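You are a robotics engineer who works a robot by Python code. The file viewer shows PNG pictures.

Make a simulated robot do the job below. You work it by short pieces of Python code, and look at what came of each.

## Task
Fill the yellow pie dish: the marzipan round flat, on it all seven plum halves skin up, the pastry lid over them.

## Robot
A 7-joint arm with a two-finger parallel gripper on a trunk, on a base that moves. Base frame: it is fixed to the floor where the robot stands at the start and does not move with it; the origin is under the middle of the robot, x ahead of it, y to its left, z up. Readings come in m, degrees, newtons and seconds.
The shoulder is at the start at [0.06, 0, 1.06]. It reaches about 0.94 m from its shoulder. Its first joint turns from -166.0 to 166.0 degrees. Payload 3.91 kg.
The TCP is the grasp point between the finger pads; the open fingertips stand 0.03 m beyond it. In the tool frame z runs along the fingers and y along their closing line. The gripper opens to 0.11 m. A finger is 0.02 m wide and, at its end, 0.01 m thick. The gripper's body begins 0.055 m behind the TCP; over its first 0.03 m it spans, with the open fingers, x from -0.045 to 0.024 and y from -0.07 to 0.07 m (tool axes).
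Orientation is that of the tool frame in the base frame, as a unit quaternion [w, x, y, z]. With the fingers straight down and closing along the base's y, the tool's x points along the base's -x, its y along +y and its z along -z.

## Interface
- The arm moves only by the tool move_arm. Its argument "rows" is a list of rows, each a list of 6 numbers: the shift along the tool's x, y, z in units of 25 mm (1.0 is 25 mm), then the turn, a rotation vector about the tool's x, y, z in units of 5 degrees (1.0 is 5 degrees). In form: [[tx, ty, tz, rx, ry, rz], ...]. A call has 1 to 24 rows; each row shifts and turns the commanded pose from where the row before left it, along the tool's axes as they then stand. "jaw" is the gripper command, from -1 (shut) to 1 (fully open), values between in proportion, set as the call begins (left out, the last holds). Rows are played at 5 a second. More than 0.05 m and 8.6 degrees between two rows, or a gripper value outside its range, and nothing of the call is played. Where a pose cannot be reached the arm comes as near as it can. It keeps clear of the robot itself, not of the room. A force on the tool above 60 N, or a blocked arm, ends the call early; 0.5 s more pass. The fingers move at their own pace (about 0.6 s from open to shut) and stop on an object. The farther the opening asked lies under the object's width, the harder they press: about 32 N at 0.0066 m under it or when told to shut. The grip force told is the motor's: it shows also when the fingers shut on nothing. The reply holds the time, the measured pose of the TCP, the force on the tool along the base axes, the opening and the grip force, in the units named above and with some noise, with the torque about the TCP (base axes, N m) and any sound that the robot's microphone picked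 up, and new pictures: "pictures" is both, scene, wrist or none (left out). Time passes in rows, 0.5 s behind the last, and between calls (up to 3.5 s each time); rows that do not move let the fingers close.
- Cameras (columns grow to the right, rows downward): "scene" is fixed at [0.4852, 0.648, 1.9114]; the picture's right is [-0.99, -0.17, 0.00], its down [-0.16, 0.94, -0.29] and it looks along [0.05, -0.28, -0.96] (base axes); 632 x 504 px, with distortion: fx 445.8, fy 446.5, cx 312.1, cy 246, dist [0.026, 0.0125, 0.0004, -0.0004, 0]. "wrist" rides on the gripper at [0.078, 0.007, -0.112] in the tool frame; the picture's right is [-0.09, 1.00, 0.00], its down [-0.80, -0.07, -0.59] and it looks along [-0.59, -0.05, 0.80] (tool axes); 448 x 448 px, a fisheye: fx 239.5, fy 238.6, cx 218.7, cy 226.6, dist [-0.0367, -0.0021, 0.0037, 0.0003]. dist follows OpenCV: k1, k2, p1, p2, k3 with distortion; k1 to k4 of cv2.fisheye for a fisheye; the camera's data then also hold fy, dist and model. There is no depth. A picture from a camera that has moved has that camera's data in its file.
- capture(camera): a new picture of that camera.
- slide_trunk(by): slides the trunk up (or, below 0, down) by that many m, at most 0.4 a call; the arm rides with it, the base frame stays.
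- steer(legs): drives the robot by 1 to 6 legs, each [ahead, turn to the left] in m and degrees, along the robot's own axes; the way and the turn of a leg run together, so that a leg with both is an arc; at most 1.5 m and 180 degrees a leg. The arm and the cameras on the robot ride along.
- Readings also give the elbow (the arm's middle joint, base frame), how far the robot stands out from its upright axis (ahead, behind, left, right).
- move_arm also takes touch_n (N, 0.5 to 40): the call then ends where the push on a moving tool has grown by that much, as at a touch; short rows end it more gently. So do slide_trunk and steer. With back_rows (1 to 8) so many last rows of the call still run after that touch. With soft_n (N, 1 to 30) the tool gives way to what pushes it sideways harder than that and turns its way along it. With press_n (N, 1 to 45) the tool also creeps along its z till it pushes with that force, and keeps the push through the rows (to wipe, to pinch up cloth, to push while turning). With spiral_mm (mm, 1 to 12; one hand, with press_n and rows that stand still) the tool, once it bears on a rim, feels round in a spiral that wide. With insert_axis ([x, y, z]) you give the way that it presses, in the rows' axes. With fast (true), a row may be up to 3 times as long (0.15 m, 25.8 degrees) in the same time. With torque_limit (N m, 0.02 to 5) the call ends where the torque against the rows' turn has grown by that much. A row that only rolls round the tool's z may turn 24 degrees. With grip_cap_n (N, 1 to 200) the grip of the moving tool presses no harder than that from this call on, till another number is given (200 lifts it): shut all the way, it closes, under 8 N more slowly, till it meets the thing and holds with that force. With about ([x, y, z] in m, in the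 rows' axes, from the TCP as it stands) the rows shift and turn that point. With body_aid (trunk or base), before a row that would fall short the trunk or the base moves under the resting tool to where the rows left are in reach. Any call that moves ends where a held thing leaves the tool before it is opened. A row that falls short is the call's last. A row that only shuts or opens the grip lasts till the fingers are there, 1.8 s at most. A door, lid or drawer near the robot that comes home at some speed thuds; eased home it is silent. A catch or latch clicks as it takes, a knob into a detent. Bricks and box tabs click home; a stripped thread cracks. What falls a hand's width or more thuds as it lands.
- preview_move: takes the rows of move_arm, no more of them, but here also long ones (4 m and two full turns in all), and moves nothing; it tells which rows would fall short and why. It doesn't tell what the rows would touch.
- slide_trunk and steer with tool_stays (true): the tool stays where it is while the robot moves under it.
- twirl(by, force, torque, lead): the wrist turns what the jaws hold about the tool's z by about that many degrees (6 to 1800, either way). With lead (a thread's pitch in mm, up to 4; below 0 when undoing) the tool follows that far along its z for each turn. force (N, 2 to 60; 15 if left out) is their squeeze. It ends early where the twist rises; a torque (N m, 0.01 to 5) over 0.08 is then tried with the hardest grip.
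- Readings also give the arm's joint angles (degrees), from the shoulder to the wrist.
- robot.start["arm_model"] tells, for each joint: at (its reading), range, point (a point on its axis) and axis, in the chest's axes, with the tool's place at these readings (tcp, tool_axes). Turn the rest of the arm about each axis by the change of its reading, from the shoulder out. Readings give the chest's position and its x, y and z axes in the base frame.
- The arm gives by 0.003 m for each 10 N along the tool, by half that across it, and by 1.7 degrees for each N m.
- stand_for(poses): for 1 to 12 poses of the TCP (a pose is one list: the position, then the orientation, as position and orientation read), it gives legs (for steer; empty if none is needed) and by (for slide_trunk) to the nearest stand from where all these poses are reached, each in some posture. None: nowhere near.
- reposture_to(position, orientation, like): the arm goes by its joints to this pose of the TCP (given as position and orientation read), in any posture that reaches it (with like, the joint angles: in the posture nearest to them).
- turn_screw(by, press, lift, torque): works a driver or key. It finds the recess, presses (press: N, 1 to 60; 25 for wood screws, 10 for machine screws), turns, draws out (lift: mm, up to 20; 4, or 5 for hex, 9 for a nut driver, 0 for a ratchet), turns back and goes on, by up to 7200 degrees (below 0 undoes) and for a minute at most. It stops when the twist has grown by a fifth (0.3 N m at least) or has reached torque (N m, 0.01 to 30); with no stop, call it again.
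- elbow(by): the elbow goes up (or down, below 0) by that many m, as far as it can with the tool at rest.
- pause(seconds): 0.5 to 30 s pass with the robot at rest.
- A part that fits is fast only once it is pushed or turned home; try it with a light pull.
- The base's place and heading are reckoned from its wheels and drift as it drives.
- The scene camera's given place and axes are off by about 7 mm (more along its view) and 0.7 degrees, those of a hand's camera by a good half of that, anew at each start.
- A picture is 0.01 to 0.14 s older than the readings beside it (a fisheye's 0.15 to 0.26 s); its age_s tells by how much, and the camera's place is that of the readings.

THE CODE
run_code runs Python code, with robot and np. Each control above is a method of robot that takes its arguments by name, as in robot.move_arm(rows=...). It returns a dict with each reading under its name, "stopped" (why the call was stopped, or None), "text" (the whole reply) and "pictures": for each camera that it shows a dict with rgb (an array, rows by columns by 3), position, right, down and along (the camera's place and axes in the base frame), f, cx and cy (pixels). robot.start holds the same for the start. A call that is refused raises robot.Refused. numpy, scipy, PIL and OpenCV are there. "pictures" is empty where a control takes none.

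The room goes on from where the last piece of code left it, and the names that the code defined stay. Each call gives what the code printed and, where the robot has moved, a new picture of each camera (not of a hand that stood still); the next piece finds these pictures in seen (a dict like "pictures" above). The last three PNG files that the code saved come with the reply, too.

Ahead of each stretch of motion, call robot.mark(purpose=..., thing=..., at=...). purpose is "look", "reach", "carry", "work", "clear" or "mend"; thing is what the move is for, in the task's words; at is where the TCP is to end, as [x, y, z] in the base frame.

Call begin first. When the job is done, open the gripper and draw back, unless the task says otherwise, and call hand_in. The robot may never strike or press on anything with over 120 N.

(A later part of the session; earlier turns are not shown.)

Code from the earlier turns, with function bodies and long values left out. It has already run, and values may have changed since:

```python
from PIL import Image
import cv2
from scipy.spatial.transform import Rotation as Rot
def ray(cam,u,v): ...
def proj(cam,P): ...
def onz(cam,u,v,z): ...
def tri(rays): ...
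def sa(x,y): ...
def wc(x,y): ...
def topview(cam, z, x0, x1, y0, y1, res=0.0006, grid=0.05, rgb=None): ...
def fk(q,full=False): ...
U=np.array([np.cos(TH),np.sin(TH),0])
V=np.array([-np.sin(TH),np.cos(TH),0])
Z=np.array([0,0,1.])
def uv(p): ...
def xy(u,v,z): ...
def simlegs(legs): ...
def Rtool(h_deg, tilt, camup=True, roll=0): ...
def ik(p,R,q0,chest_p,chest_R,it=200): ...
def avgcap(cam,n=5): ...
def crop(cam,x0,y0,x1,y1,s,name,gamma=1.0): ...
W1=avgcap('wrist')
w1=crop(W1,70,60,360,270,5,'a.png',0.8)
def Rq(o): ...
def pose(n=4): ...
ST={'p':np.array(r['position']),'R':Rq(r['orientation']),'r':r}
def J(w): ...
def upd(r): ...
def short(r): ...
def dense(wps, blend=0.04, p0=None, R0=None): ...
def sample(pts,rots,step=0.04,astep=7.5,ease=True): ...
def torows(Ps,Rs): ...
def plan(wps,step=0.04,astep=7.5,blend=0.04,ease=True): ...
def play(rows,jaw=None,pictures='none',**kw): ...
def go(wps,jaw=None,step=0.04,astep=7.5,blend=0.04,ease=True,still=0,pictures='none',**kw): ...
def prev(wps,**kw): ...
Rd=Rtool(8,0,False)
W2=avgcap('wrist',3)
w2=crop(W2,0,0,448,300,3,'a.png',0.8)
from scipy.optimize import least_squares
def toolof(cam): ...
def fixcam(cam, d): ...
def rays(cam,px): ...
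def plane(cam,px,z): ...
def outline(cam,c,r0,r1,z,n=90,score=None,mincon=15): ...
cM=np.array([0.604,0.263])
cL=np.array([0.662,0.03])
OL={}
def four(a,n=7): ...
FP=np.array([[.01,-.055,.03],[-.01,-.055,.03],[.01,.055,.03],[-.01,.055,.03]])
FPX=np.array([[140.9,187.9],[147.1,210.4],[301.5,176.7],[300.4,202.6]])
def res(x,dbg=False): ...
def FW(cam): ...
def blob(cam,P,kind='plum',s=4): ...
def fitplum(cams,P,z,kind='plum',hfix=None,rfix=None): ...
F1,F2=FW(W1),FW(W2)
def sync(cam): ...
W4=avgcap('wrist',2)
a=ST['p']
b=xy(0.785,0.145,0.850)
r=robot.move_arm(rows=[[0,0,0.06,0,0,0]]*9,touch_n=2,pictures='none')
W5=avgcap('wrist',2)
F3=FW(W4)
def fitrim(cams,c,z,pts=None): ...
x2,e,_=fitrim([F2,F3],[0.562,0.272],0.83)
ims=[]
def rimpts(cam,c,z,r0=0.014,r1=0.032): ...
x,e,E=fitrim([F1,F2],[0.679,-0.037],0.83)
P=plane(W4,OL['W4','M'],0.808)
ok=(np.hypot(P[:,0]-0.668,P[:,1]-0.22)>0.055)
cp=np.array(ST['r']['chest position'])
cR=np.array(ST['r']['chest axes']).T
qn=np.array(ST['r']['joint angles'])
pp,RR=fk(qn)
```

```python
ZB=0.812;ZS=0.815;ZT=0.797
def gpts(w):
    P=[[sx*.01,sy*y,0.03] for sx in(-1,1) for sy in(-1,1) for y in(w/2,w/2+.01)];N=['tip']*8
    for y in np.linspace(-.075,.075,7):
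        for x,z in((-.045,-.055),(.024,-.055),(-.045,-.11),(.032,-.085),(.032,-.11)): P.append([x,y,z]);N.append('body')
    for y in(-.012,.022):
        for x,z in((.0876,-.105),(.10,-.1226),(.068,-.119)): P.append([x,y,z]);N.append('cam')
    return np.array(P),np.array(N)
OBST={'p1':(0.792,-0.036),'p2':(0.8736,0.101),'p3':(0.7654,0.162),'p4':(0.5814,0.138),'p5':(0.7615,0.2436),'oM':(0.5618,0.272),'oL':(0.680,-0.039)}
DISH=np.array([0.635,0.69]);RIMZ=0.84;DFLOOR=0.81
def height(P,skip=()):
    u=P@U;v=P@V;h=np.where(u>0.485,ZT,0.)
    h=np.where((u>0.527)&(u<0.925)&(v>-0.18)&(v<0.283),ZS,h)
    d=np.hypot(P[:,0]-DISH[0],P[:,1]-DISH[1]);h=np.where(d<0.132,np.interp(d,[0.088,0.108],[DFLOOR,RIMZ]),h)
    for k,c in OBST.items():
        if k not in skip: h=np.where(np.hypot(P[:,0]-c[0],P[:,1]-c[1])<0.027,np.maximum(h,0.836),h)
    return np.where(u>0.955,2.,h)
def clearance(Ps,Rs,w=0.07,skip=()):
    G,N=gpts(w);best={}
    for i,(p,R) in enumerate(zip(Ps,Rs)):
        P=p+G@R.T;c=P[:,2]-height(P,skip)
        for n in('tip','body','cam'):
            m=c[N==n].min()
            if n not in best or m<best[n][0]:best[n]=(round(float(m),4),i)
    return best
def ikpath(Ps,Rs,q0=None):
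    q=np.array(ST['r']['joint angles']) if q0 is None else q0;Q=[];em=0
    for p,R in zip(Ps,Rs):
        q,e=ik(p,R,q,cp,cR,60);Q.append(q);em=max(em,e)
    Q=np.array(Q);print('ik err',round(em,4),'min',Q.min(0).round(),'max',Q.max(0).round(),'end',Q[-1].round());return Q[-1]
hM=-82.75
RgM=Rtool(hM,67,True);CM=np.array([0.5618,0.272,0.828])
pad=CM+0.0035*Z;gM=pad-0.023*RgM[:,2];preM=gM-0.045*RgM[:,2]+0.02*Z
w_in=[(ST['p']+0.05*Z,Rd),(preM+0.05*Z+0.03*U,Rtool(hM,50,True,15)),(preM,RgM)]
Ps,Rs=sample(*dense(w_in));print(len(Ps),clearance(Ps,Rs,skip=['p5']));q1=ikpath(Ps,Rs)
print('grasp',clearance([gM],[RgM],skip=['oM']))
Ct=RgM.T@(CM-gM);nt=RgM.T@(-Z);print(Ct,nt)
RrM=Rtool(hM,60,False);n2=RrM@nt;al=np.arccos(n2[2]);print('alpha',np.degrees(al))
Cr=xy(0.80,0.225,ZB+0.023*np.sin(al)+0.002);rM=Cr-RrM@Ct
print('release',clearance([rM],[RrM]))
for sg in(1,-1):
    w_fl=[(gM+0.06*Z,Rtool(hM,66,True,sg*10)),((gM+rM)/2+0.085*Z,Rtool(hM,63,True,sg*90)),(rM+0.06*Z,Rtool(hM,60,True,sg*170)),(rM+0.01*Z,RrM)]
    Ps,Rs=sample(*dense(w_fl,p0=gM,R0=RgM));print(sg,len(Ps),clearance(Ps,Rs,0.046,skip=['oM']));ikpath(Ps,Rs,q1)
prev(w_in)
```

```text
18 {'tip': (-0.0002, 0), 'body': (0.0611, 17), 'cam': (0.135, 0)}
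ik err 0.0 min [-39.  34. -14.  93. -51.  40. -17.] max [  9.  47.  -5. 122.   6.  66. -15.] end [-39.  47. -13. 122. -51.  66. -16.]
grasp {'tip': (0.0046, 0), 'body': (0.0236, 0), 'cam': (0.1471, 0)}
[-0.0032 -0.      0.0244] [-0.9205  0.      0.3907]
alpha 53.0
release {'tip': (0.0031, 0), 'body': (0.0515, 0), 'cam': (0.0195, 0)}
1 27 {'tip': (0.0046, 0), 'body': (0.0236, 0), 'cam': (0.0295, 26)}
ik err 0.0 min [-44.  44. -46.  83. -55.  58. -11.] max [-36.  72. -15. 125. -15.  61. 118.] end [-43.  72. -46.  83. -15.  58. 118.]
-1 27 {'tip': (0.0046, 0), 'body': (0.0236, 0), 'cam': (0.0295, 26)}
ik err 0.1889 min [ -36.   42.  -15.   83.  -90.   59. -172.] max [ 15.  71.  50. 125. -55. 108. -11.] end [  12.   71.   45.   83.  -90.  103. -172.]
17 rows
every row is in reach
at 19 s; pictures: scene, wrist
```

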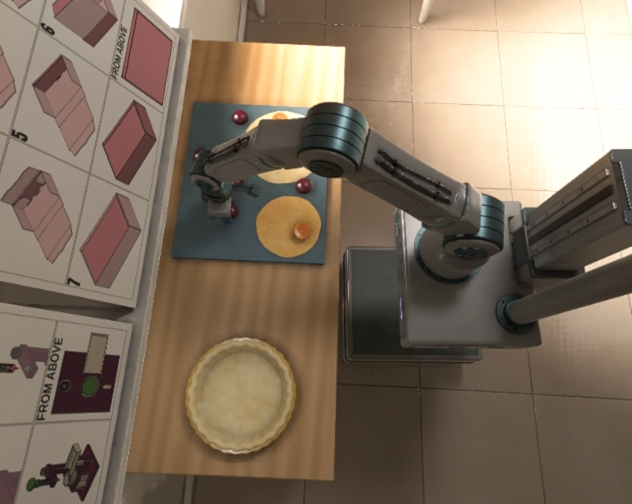

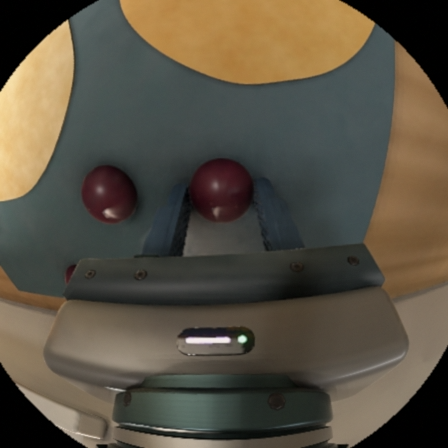

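```python
def fl(p): return [round(float(v),4) for v in p]
robot.mark(purpose='clear',thing='plum half parked on the board',at=fl(ST['p']+0.05*Z))
r=play([[0]*6],jaw=J(0.068))
robot.mark(purpose='reach',thing='cut-side-up plum half on the marzipan round',at=fl(gM))
r=go(w_in,still=1)
W6=avgcap('wrist',2);print(toolof(W6)[0],preM);w6=crop(W6,50,0,400,280,4,'a.png',0.8)
```

```text
t 19.4 p [0.7615, 0.2437, 0.8447] F [-0.2, 0.8, -1.3] T [0.0, -0.01, 0.01] w 0.0685 gf 0.0 q [9.4, 46.7, -5.0, 93.3, 5.7, 40.3, -15.5] stop None
   > mean force: [-0.39, 0.06, -0.2]
   > joints allow a turn about the tool's z of: [230.0, -200.0]
t 23.3 p [0.5529, 0.3347, 0.8799] F [0.1, 0.1, 0.4] T [-0.03, 0.0, 0.01] w 0.0685 gf 0.0 q [-38.4, 47.3, -12.1, 122.5, -50.9, 66.4, -15.1] stop None
   > joints allow a turn about the tool's z of: [280.0, -170.0]
[0.5511 0.333  0.8778] [0.5539 0.3341 0.8781]
at 23 s; pictures: scene, wrist, a.png
```

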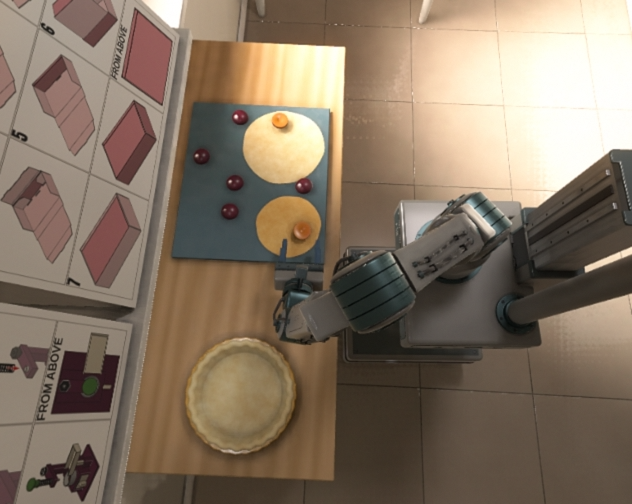

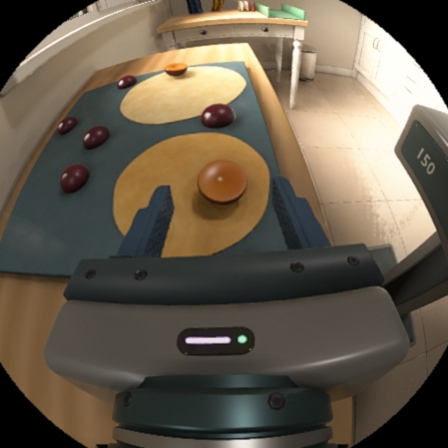

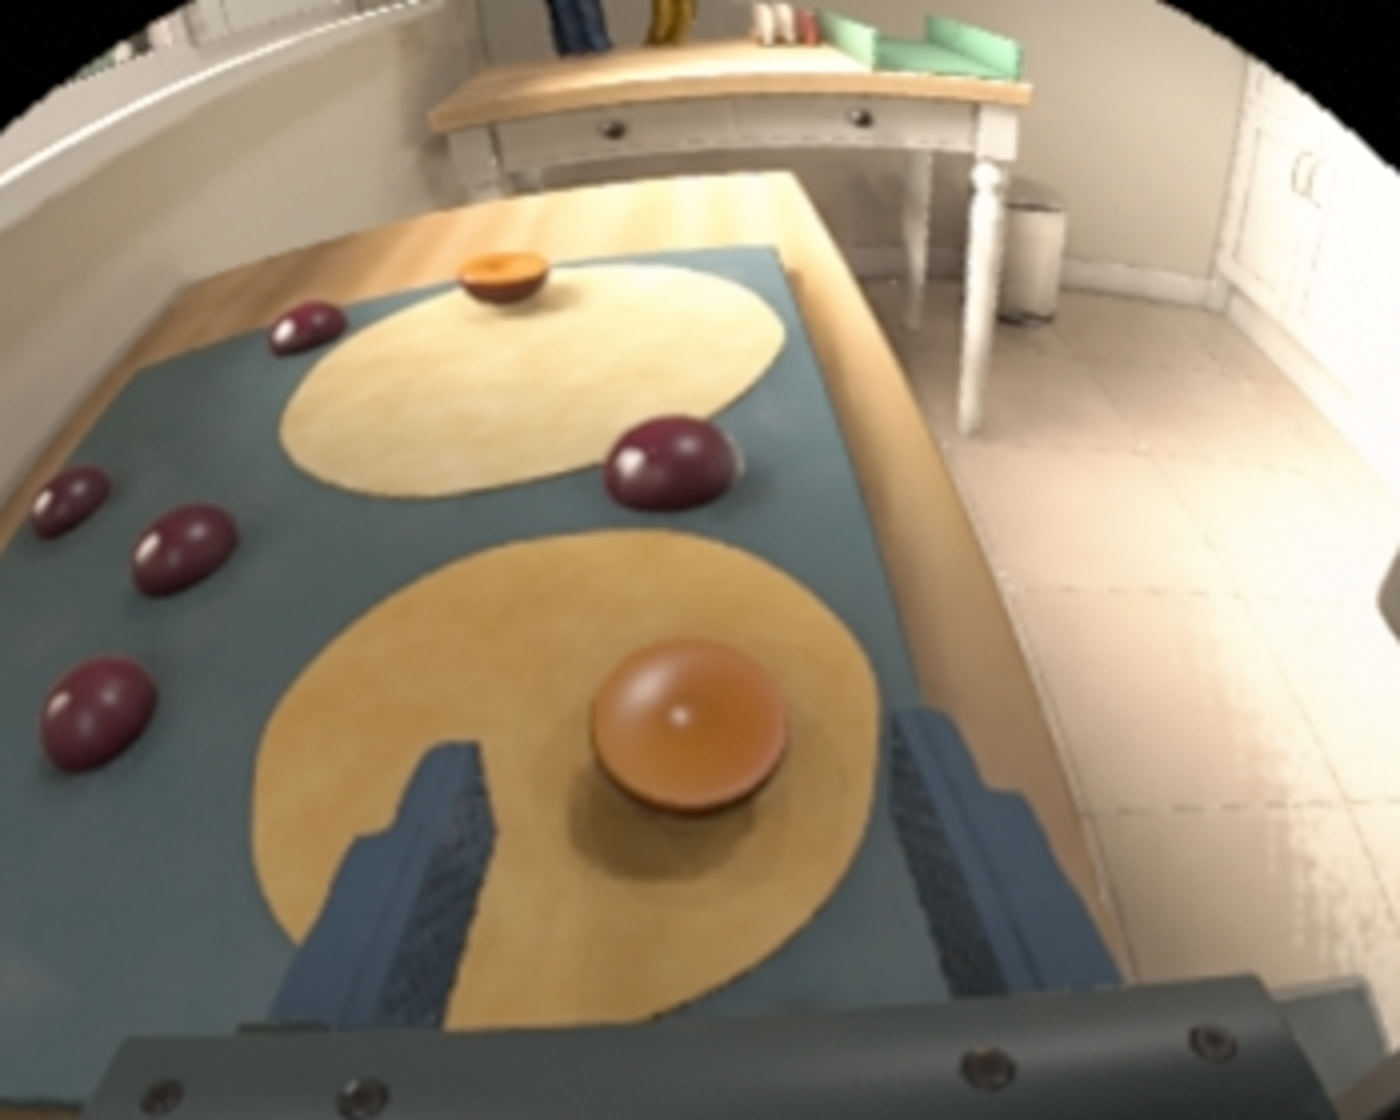

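```python
F6=FW(W6)
for cams in([F1,F2,F3,F6],[F3,F6],[F2,F6]):
    x,e,E=fitrim(cams,[0.562,0.272],0.829);print(x,e)
OL['W6','M']=outline(F6,cM,0.073,0.102,0.812)
ok=(OL['W6','M'][:,1]<180)|((OL['W6','M'][:,0]<120)&(OL['W6','M'][:,1]<225));OL['W6','M']=OL['W6','M'][ok]
for pair in([('W1',F1),('W6',F6)],[('W2',F2),('W6',F6)]):
    def f(x):
        P=np.vstack([plane(cam,OL[nm,'M'],x[0])+(i*np.r_[x[1:3],0]) for i,(nm,cam) in enumerate(pair)])
        a=np.arctan2(P[:,1]-cM[1],P[:,0]-cM[0]);rr=np.hypot(P[:,0]-cM[0],P[:,1]-cM[1]);A=four(a)
        return np.r_[(rr-A@np.linalg.lstsq(A,rr,rcond=None)[0])/0.0005,x[1:3]/0.001]
    s=least_squares(f,[0.81,0,0],x_scale=.001,loss='soft_l1');print([k[0] for k in pair],s.x)
print(tri([ray(F6,*w6(690,720)),ray(F2,*w2(897,177))]),tri([ray(F6,*w6(504,268)),ray(F1,*w1(229,525))]))
for n in('p1','p2','p3','p4','p5'):
    x,e=fitplum([F6]+([F1] if n in('p2','p3','p4') else [F2] if n=='p1' else []),np.array(OBST[n]),0.811);print(n,x,round(e,2))
```

```text
[ 0.5618  0.272   0.8269  0.0201  0.0147  0.0228 -0.0006  0.0009] 0.4789417554430152
[ 0.5623  0.2693  0.8301  0.0518 -0.1657  0.0217  0.0003  0.0015] 0.24417124088927347
[ 0.5622  0.2702  0.8311  0.0381 -0.2065  0.0217 -0.0002  0.0012] 0.2456745789343867
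['W1', 'W6'] [0.8121 0.0009 0.0101]
['W2', 'W6'] [0.8195 0.0038 0.0021]
(array([0.5616, 0.2676, 0.838 ]), [0.0018894537948740448, 0.001889453794874225]) (array([ 0.674 , -0.0322,  0.8406]), [0.0002404526918234208, 0.0002404526918233274])
p1 [ 0.7875 -0.032   0.0202  0.0261] 1.55
p2 [0.8661 0.0991 0.0205 0.0257] 1.1
p3 [0.7605 0.1591 0.0205 0.0259] 1.34
p4 [0.5805 0.137  0.0216 0.0285] 1.68
p5 [0.7573 0.2367 0.022  0.0209] 0.18
at 23 s; pictures: none, as the robot has not moved
```

```python
W6b=avgcap('wrist',2)
print(W6['position'],W6b['position'],seen['wrist']['position'],W6['along'],W6b['along'],W6['age_s'],W6b['age_s'])
g1=cv2.cvtColor(W6['rgb'],cv2.COLOR_RGB2GRAY).astype(np.float32)[40:170,100:300];g2=cv2.cvtColor(W6b['rgb'],cv2.COLOR_RGB2GRAY).astype(np.float32)[40:170,100:300]
print('shift',cv2.phaseCorrelate(g1,g2))
print('R cmd vs cam',np.degrees(Rot.from_matrix(RgM.T@toolof(W6)[1]).as_rotvec()),'reading',np.degrees(Rot.from_matrix(RgM.T@ST['R']).as_rotvec()))
Image.fromarray(topview(FW(W6b),0.812,0.47,0.85,-0.13,0.40,0.0005)//2+topview(F1,0.812,0.47,0.85,-0.13,0.40,0.0005)//2).save('a.png')
```

```text
[0.5358 0.4042 0.9946] [0.5358 0.4042 0.9946] [0.5358 0.4042 0.9946] [ 0.1203 -0.5022 -0.8563] [ 0.1203 -0.5022 -0.8563] 0.251 0.251
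shift ((-0.0027214440087561798, 0.5106727231016066), 0.985754773069311)
R cmd vs cam [0.2939 0.312  0.0868] reading [0.2383 0.3409 0.0002]
at 23 s; pictures: a.png
```

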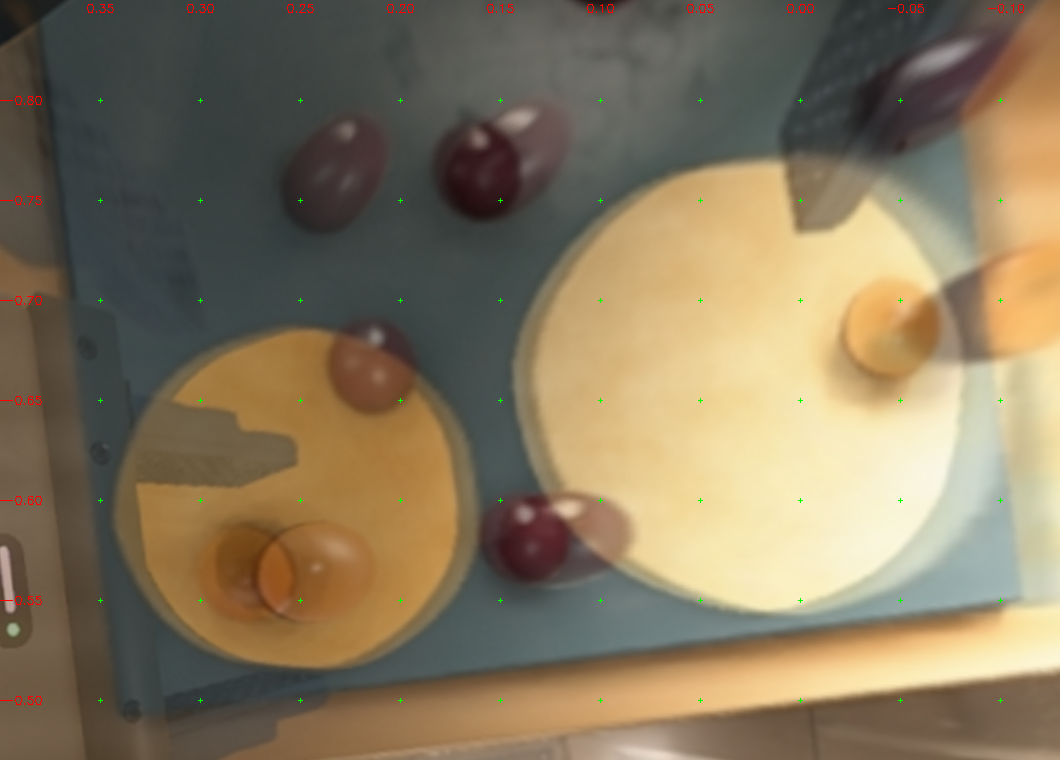

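```python
OL['W6','M']=outline(F6,cM+[0,-0.01],0.073,0.102,0.812);ok=(OL['W6','M'][:,1]<176)|((OL['W6','M'][:,0]<122)&(OL['W6','M'][:,1]<225));OL['W6','M']=OL['W6','M'][ok]
px=outline(F6,cL+[0,-0.014],0.095,0.135,0.812);P=plane(F6,px,0.812);ok=(np.hypot(P[:,0]-0.585,P[:,1]-0.105)>0.04)&(np.hypot(P[:,0]-0.69,P[:,1]+0.085)>0.04);OL['W6','L']=px[ok]
px=outline(W5,cM,0.073,0.102,0.812);OL['W5','M']=px
VIEWS={'W1':W1,'W2':W2,'W4':W4,'W5':W5,'W6':W6}
def viewfix(cam,e):
    c=dict(cam);c['position']=cam['position']+e[:3];E=Rot.from_rotvec(e[3:]).as_matrix()
    for k in('right','down','along'):c[k]=E@cam[k]
    return c
def ba(sp=0.001,sa_=0.1,mp=0.004,ma=0.5,zprior=None,useF=True):
    names=list(VIEWS)
    def f(x,dbg=False):
        d=x[:6];z=x[6];cams={n:viewfix(fixcam(VIEWS[n],d),x[7+6*i:13+6*i]) for i,n in enumerate(names)};out=[]
        for sn,c in(('M',cM),('L',cL)):
            ks=[n for n in names if (n,sn) in OL and len(OL[n,sn])]
            P=np.vstack([plane(cams[n],OL[n,sn],z) for n in ks]);sg=np.concatenate([np.linalg.norm(plane(cams[n],OL[n,sn],z)-cams[n]['position'],axis=1)**2/(cams[n]['position'][2]-z)/240*0.5 for n in ks])
            a=np.arctan2(P[:,1]-c[1],P[:,0]-c[0]);rr=np.hypot(P[:,0]-c[0],P[:,1]-c[1]);A=four(a)/sg[:,None]
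            co=np.linalg.lstsq(A,rr/sg,rcond=None)[0];out.append(rr/sg-A@co)
            if dbg:print(sn,'r',co[0].round(4),'c',(c+co[1:3]),'rms',np.std(out[-1]).round(2))
        p,R=toolof(W1);fr=(proj(fixcam(W1,d),p+FP@R.T)-FPX).ravel()
        if useF:out.append(fr/0.8)
        out.append(d[:3]/mp);out.append(d[3:]/np.radians(ma));e=x[7:].reshape(-1,6);out.append((e[:,:3]/sp).ravel());out.append((e[:,3:]/np.radians(sa_)).ravel())
        if zprior: out.append([(z-zprior)/0.001])
        if dbg:print('mount',d[:3],np.degrees(d[3:]),'z',z,'fing',fr.round(1));print(np.c_[e[:,:3]*1000,np.degrees(e[:,3:])].round(2))
        return np.concatenate(out)
    s=least_squares(f,np.r_[np.zeros(6),0.812,np.zeros(6*len(names))],x_scale=0.001,loss='soft_l1',f_scale=2);f(s.x,True);print('cost',s.cost);return s.x
xa=ba();xb=ba(useF=False);xc=ba(0.002,0.3)
```

```text
M r 0.0844 c [0.6014 0.2559] rms 0.54
L r 0.1116 c [0.6581 0.0294] rms 0.52
mount [-0.0015 -0.0017 -0.0002] [-0.095  -0.3671 -0.2985] z 0.8132393091020678 fing [ 0.4  0.   0.8  1.4  0.1 -0.3 -1.3 -1.2]
[[-0.52  0.29 -1.77 -0.06  0.11 -0.01]
 [ 0.05 -0.87  0.61 -0.    0.    0.27]
 [-0.26  0.58  0.07  0.01  0.   -0.  ]
 [ 0.02  1.92  0.28  0.04 -0.   -0.01]
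 [ 2.54  4.89  0.41  0.21 -0.2  -0.09]]
cost 83.98278221833817
M r 0.0847 c [0.599  0.2573] rms 0.54
L r 0.1116 c [0.6547 0.0303] rms 0.51
mount [ 0.0017 -0.0007 -0.007 ] [-0.2604 -0.4753 -0.0604] z 0.8193479963604731 fing [ 2.5 -0.3  2.6  0.1 -4.6 -1.  -5.6 -2.9]
[[-0.73  0.13 -1.94 -0.07  0.13  0.  ]
 [ 0.25 -0.7   0.4  -0.02 -0.01  0.27]
 [ 0.04  0.85 -0.44  0.01 -0.   -0.  ]
 [ 0.77  1.82  0.24  0.04 -0.02 -0.01]
 [ 2.03  1.84  1.49  0.14 -0.13 -0.1 ]]
cost 74.44525025210643
M r 0.0846 c [0.6019 0.2581] rms 0.48
L r 0.1114 c [0.6588 0.0318] rms 0.48
mount [-0.0019 -0.0015  0.0004] [-0.0419 -0.3411 -0.3608] z 0.8124640622211066 fing [-0.1 -0.1  0.3  1.4  0.3 -0.3 -1.2 -1.1]
[[ 0.55  2.03 -1.71  0.01  0.21  0.04]
 [-0.06  0.27  0.39  0.23 -0.08  0.38]
 [-0.24  2.51  0.03  0.07 -0.03 -0.02]
 [ 0.15  3.63  0.35  0.19 -0.04  0.  ]
 [ 2.55  7.35  0.82  0.36 -0.35 -0.14]]
cost 63.37032264973058
at 23 s; pictures: none, as the robot has not moved
```

```python
for X in(xa,xc):
    cams={n:viewfix(fixcam(VIEWS[n],X[:6]),X[7+6*i:13+6*i]) for i,n in enumerate(VIEWS)}
    x,e,E=fitrim([cams[k] for k in('W1','W2','W4','W6')],[0.562,0.272],0.83);print('oM',x,e)
    ee=X[7+24:13+24];C=x[:3]
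    Cw=W6['position']+Rot.from_rotvec(ee[3:]).inv().apply(C-cams['W6']['position']);print('  in W6 frame',Cw)
    x,e,E=fitrim([cams[k] for k in('W1','W2','W6')],[0.68,-0.036],0.83);print('oL',x,e)
    for n,ks in(('p1',['W2','W6']),('p2',['W1','W6']),('p3',['W1','W5','W6']),('p4',['W1','W2','W4','W6']),('p5',['W6'])):
        x,e=fitplum([cams[k] for k in ks],np.array(OBST[n]),0.811);print(n,x,round(e,2))
DW=xa[:6]
```

```text
oM [ 0.5625  0.2692  0.8333 -0.0718  0.0607  0.0223 -0.0007  0.0005] 0.3421200881527827
  in W6 frame [0.5581 0.2628 0.8347]
oL [ 0.6798 -0.037   0.8306 -0.1185  0.0818  0.0227  0.0002  0.0007] 0.6679574023814954
p1 [ 0.7936 -0.0364  0.0216  0.0213] 0.41
p2 [0.8725 0.1004 0.0222 0.0202] 0.43
p3 [0.7664 0.1605 0.0226 0.0203] 0.59
p4 [0.5826 0.138  0.0224 0.0223] 0.63
p5 [0.7607 0.243  0.022  0.0208] 0.2
oM [ 0.563   0.2711  0.8334 -0.0993  0.0972  0.0225 -0.0009  0.0003] 0.4009104705226268
  in W6 frame [0.5584 0.2622 0.8353]
oL [ 0.6808 -0.0346  0.8296 -0.1242  0.1032  0.0227  0.0002  0.0008] 0.6312157056267026
p1 [ 0.7933 -0.0322  0.0214  0.0214] 0.42
p2 [0.8723 0.1033 0.0221 0.0202] 0.41
p3 [0.7667 0.163  0.0226 0.0201] 0.59
p4 [0.5832 0.1404 0.0223 0.0213] 0.56
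p5 [0.7609 0.2456 0.022  0.0208] 0.2
at 23 s; pictures: none, as the robot has not moved
```

```python
sync(W6)
CM=np.array([0.5583,0.2625,0.8345]);gM=CM+0.0005*Z-0.022*RgM[:,2]
print(clearance([gM],[RgM],skip=['oM']))
r=go([(gM-0.02*RgM[:,2]+0.002*Z,RgM),(gM,RgM)],step=0.015,blend=0.015,still=1)
W7=avgcap('wrist',2);print(toolof(W7)[0],gM);w7=crop(W7,100,80,350,280,5,'a.png',0.8)
F7=FW(W7);x,e,E=fitrim([F7],CM[:2],CM[2]);p,R=toolof(W7)
for z in(0.830,0.834,0.838):
    P=plane(F7,E[0],z);A=np.c_[2*P[:,:2],np.ones(len(P))];s=np.linalg.lstsq(A,(P[:,:2]**2).sum(1),rcond=None)[0];print(z,'r',np.sqrt(s[2]+s[0]**2+s[1]**2).round(4),R.T@(np.r_[s[:2],z]-p))
```

```text
{'tip': (0.0077, 0), 'body': (0.0087, 0), 'cam': (0.1503, 0)}
t 24.9 p [0.5571, 0.2824, 0.843] F [-0.3, -0.1, -0.7] T [-0.03, 0.01, 0.02] w 0.0685 gf 0.2 q [-35.0, 52.2, -15.3, 125.3, -57.2, 58.1, -10.1] stop None
   > joints allow a turn about the tool's z of: [280.0, -170.0]
[0.5549 0.2803 0.8416] [0.5557 0.2826 0.8436]
0.83 r 0.0239 [-0.0016 -0.0048  0.0255]
0.834 r 0.0231 [ 0.0009 -0.0045  0.0212]
0.838 r 0.0224 [ 0.0034 -0.0043  0.0169]
at 25 s; pictures: scene, wrist, a.png
```

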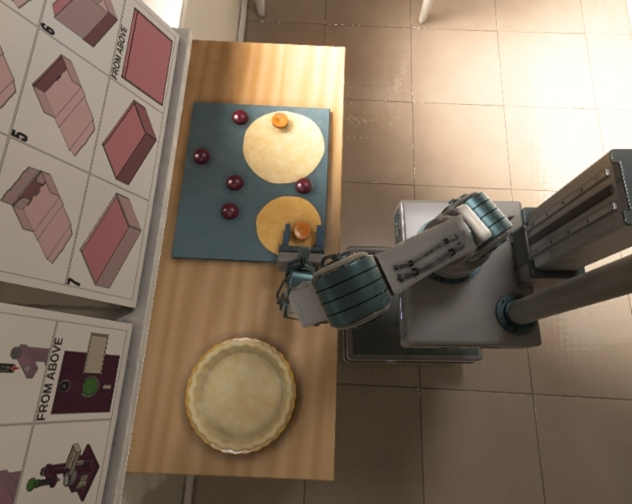

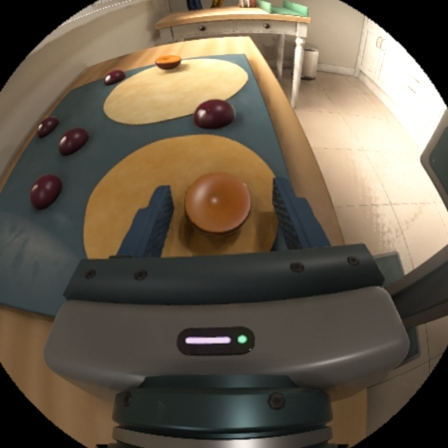

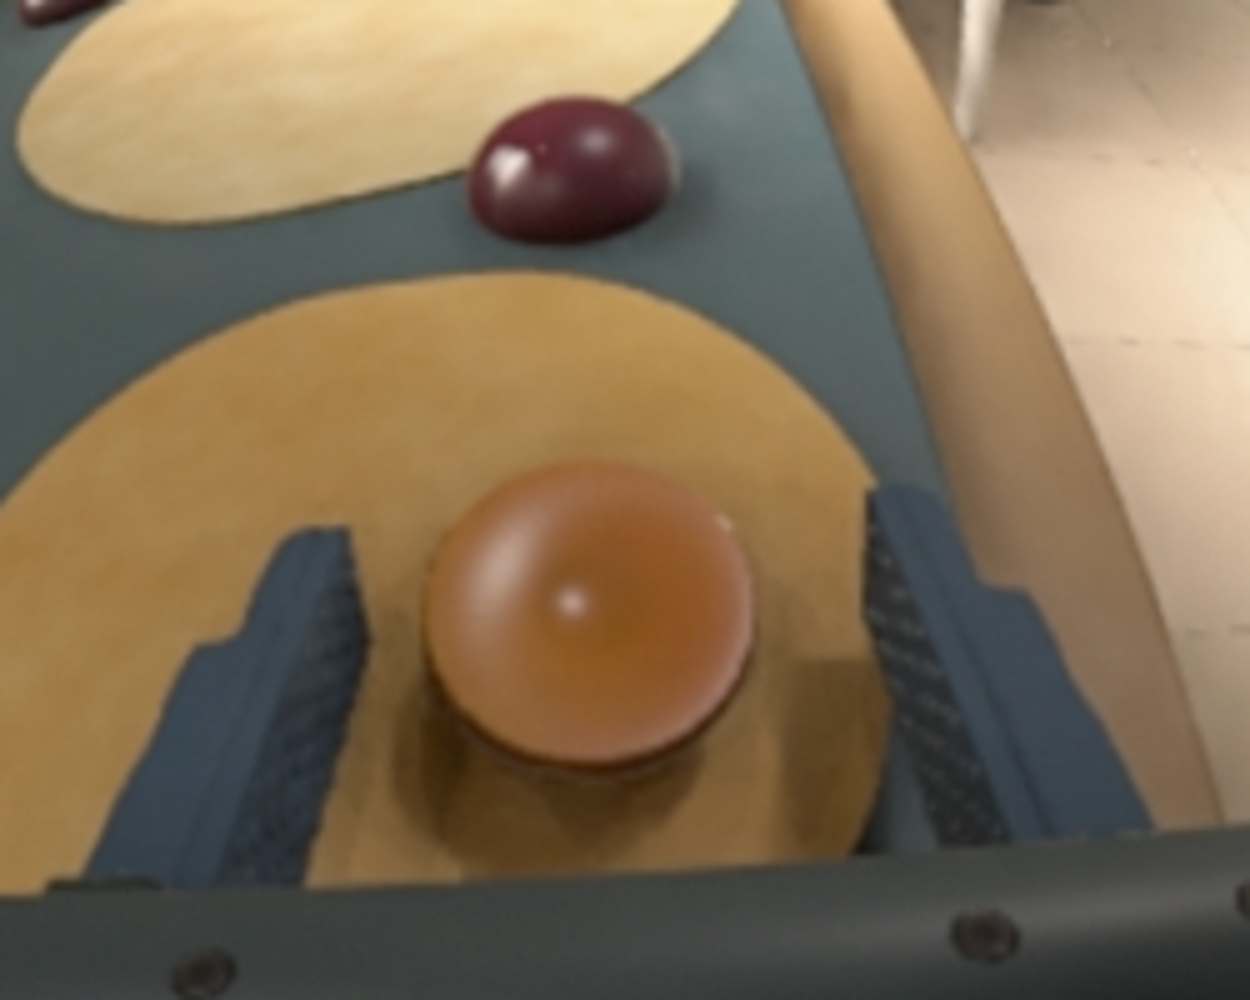

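```python
r=play([[0,-0.17,0,0,0,0]]+[[0]*6]*4,jaw=-1,grip_cap_n=6)
W8=avgcap('wrist',2);w8=crop(W8,100,80,350,280,5,'a.png',0.8)
```

```text
t 26.4 p [0.5619, 0.2839, 0.8443] F [0.5, 0.9, -0.4] T [-0.01, 0.04, -0.02] w 0.0468 gf 0.0 q [-34.6, 52.3, -15.3, 124.3, -56.8, 58.6, -11.0] stop None
   > mean force: [-0.15, -0.14, -0.08]
   > joints allow a turn about the tool's z of: [280.0, -170.0]
at 27 s; pictures: scene, wrist, a.png
```

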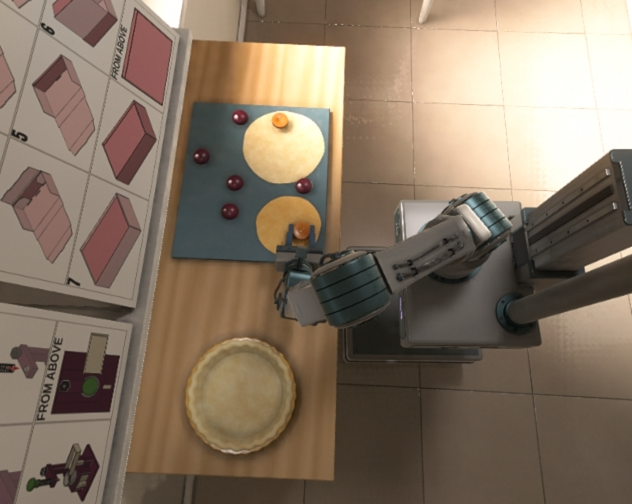

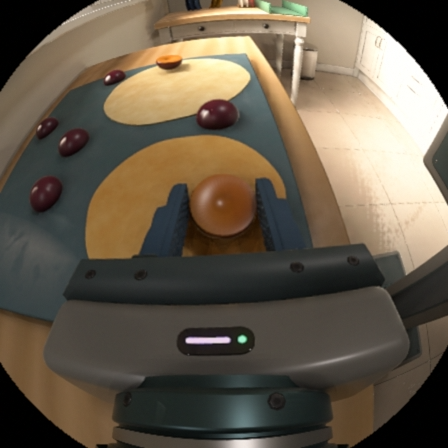

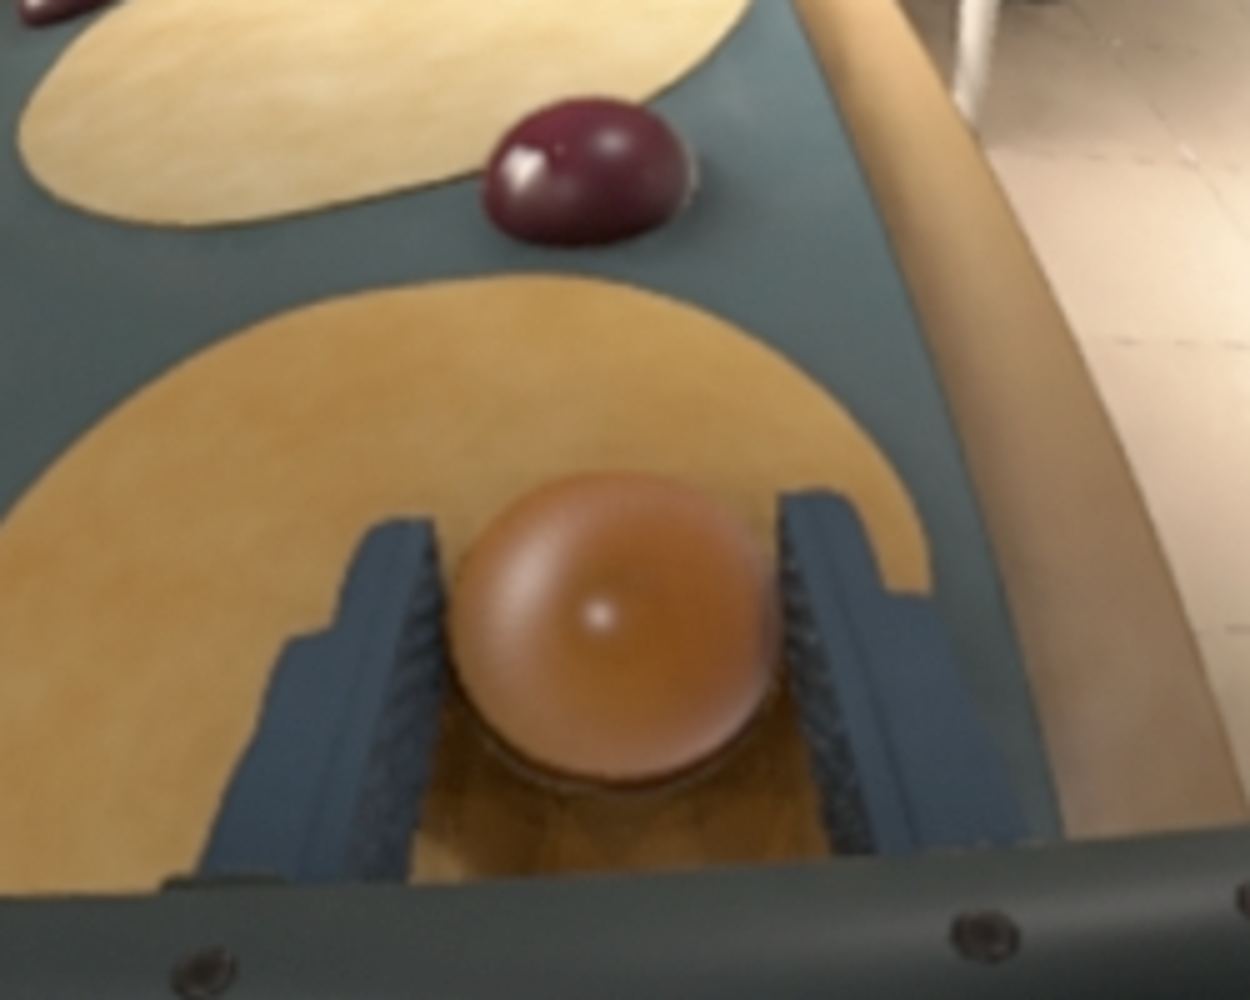

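```python
Ct=np.array([0,0,0.020]);nt=ST['R'].T@(-Z)
RrM=Rtool(hM,60,False);al=np.arccos((RrM@nt)[2])
Cr=xy(0.805,0.228,ZB+0.0225*np.sin(al));rM=Cr-RrM@Ct
g0=ST['p'].copy()
w_fl=[(g0+0.06*Z,Rtool(hM,66,True,12)),((g0+rM)/2+0.085*Z,Rtool(hM,63,True,90)),(rM+0.06*Z,Rtool(hM,60,True,168)),(rM+0.012*Z,RrM)]
rows=[[0]*6]+plan(w_fl,astep=8.4);print(len(rows),np.degrees(al),clearance([rM],[RrM],0.046))
robot.mark(purpose='carry',thing='cut-side-up plum half, turned skin up onto the board',at=fl(rM))
r=play(rows)
W9=avgcap('wrist',2);w9=crop(W9,100,80,350,280,5,'a.png',0.8)
S9=avgcap('scene',3);s9=crop(S9,170,170,330,340,6,'b.png',0.8)
```

```text
24 53.11607580944939 {'tip': (0.0013, 0), 'body': (0.0497, 0), 'cam': (0.0177, 0)}
t 31.9 p [0.7652, 0.3452, 0.8523] F [-0.3, 0.9, -1.2] T [0.01, -0.05, -0.02] w 0.0428 gf 3.3 q [-42.3, 71.4, -45.3, 82.3, -16.1, 57.7, 118.3] stop None
   > joints allow a turn about the tool's z of: [100.0, -320.0]
at 32 s; pictures: scene, wrist, a.png, b.png
```

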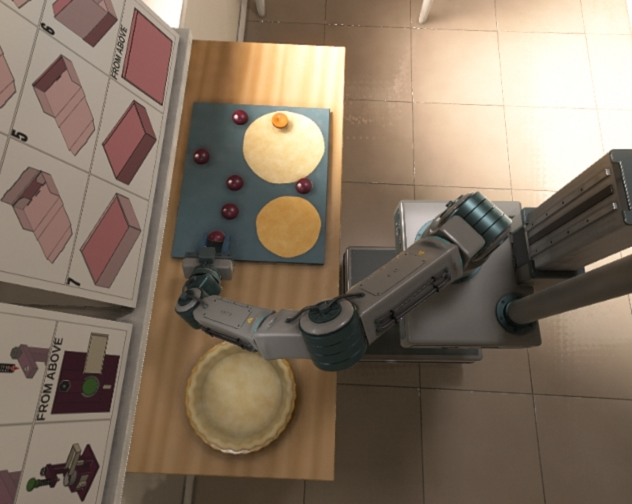

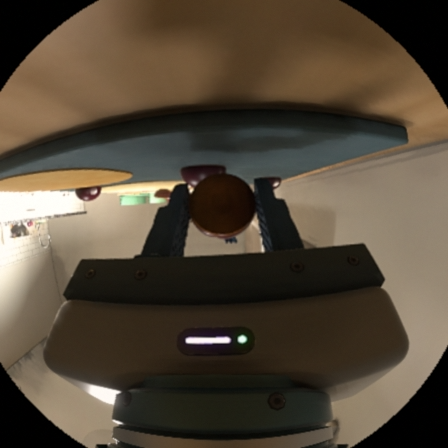

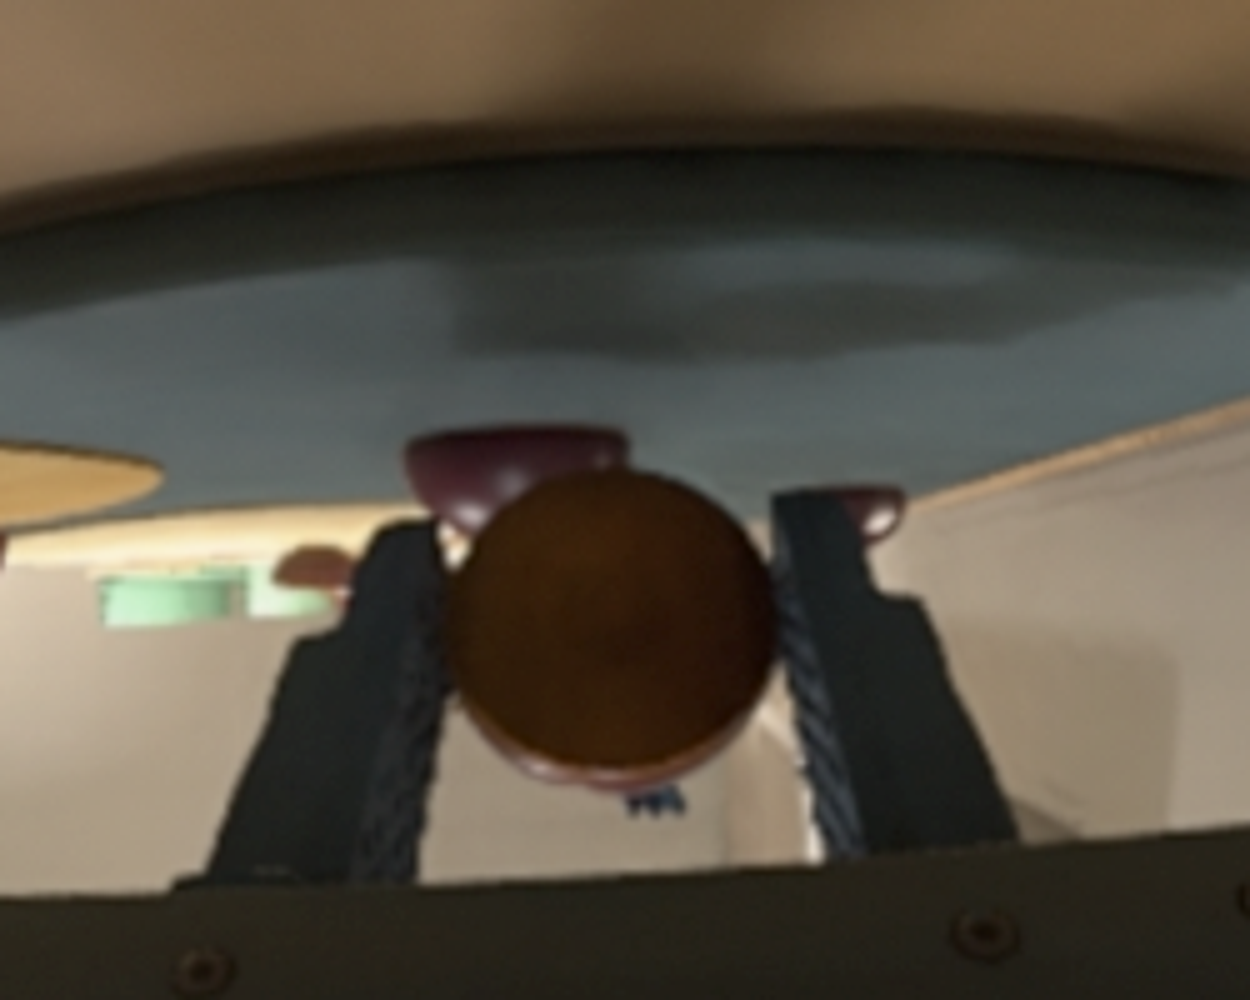

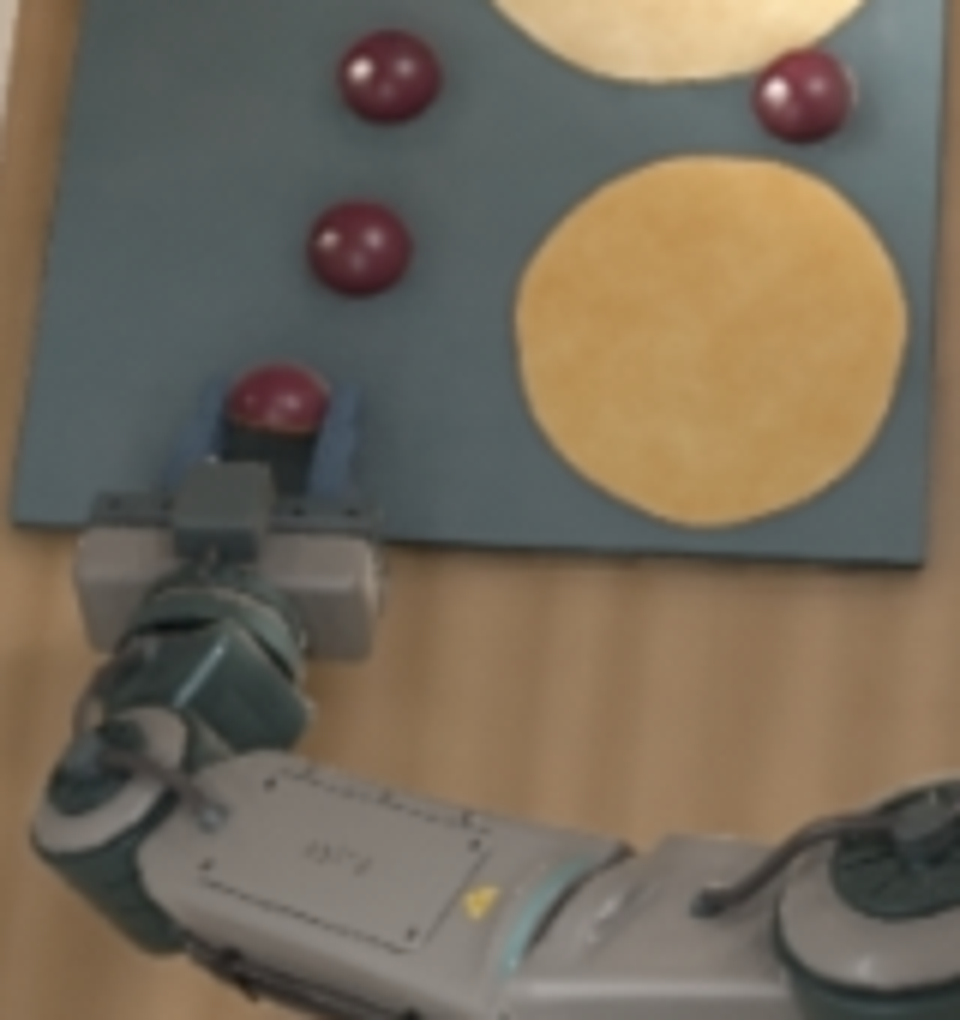

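```python
dn=ST['R'].T@(-Z)
rows=[fl(np.r_[dn*0.005/0.025,0,0,0])]+[fl(np.r_[dn*0.0015/0.025,0,0,0])]*5
r=play(rows,touch_n=1.5)
W10=avgcap('wrist',2);w10=crop(W10,100,80,350,280,5,'a.png',0.6)
print(toolof(W10)[0])
```

```text
t 33.6 p [0.7674, 0.3454, 0.8418] F [-0.6, 0.3, 0.7] T [0.02, 0.02, 0.0] w 0.0428 gf 3.7 q [-42.1, 72.6, -45.2, 81.7, -15.7, 57.2, 119.0] stop stopped in row 6: the force on the tool changed by as much as was asked; the commanded pose now lies on the row's line, as far along as the tool got
   > joints allow a turn about the tool's z of: [100.0, -320.0]
   > stopped in row 6: the force on the tool changed by as much as was asked; the commanded pose now lies on the row's line, as far along as the tool got
[0.7686 0.3446 0.8435]
at 34 s; pictures: scene, wrist, a.png
```

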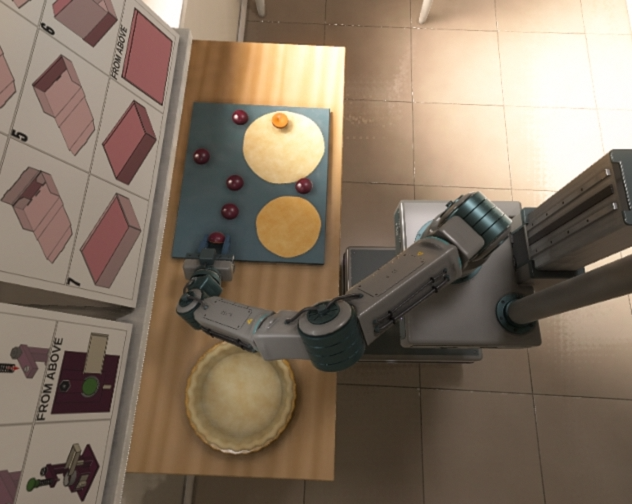

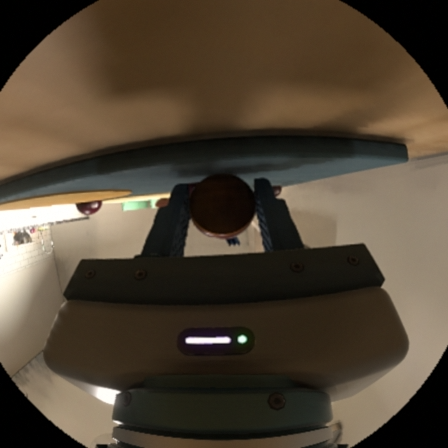

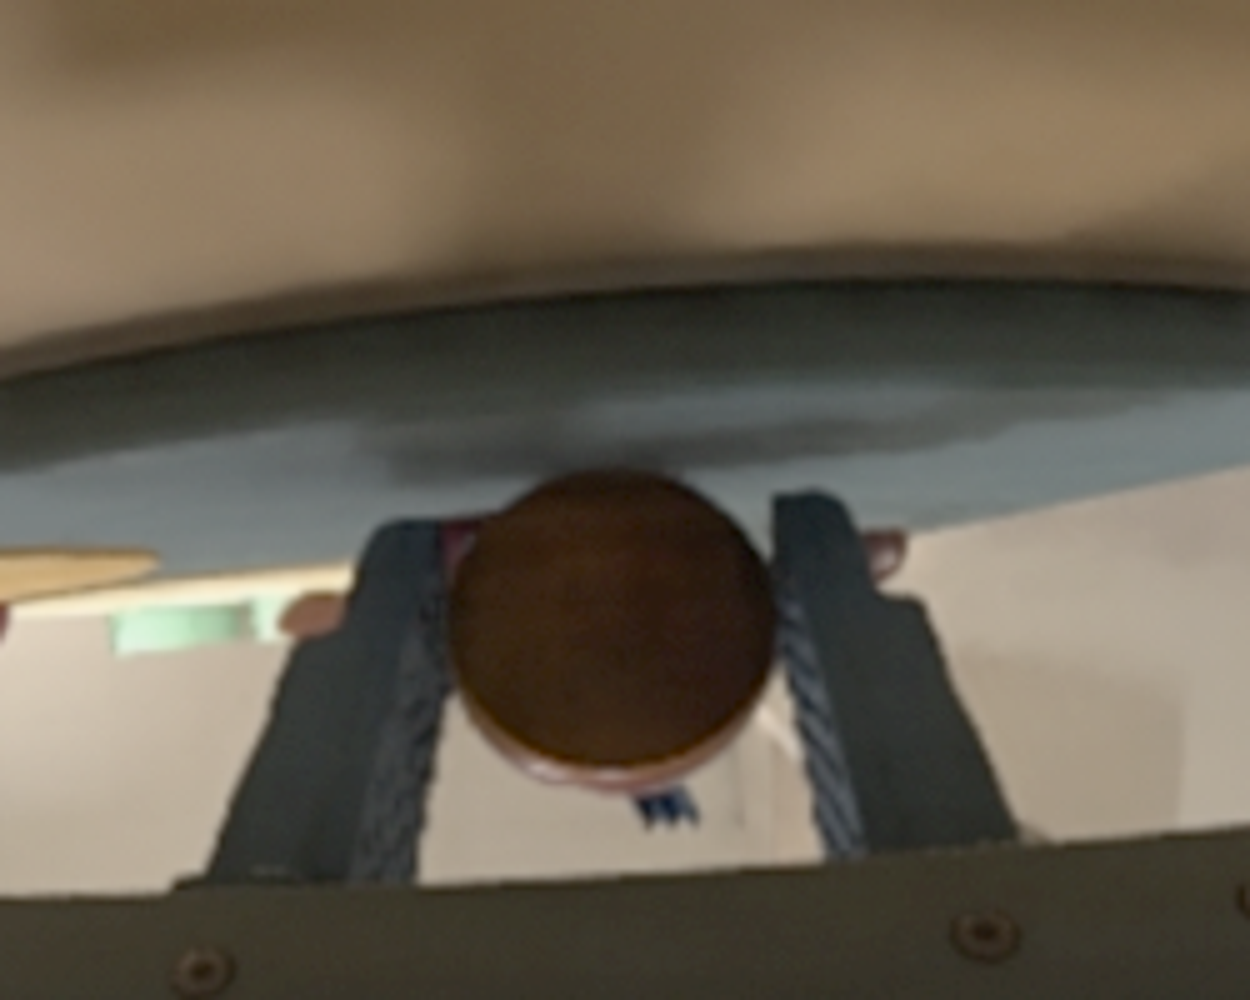

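```python
robot.mark(purpose='clear',thing='plum half turned skin up',at=fl(ST['p']))
r=play([[0]*6],jaw=J(0.066))
W11=avgcap('wrist',2);w11=crop(W11,100,80,350,280,5,'a.png',0.6)
```

```text
t 34.2 p [0.7688, 0.3446, 0.8416] F [-0.2, -0.1, -0.8] T [-0.01, -0.01, -0.01] w 0.0656 gf 0.1 q [-42.0, 72.6, -45.2, 81.8, -15.8, 57.1, 119.0] stop None
   > mean force: [0.14, 0.38, -0.07]
   > joints allow a turn about the tool's z of: [100.0, -320.0]
at 34 s; pictures: scene, wrist, a.png
```

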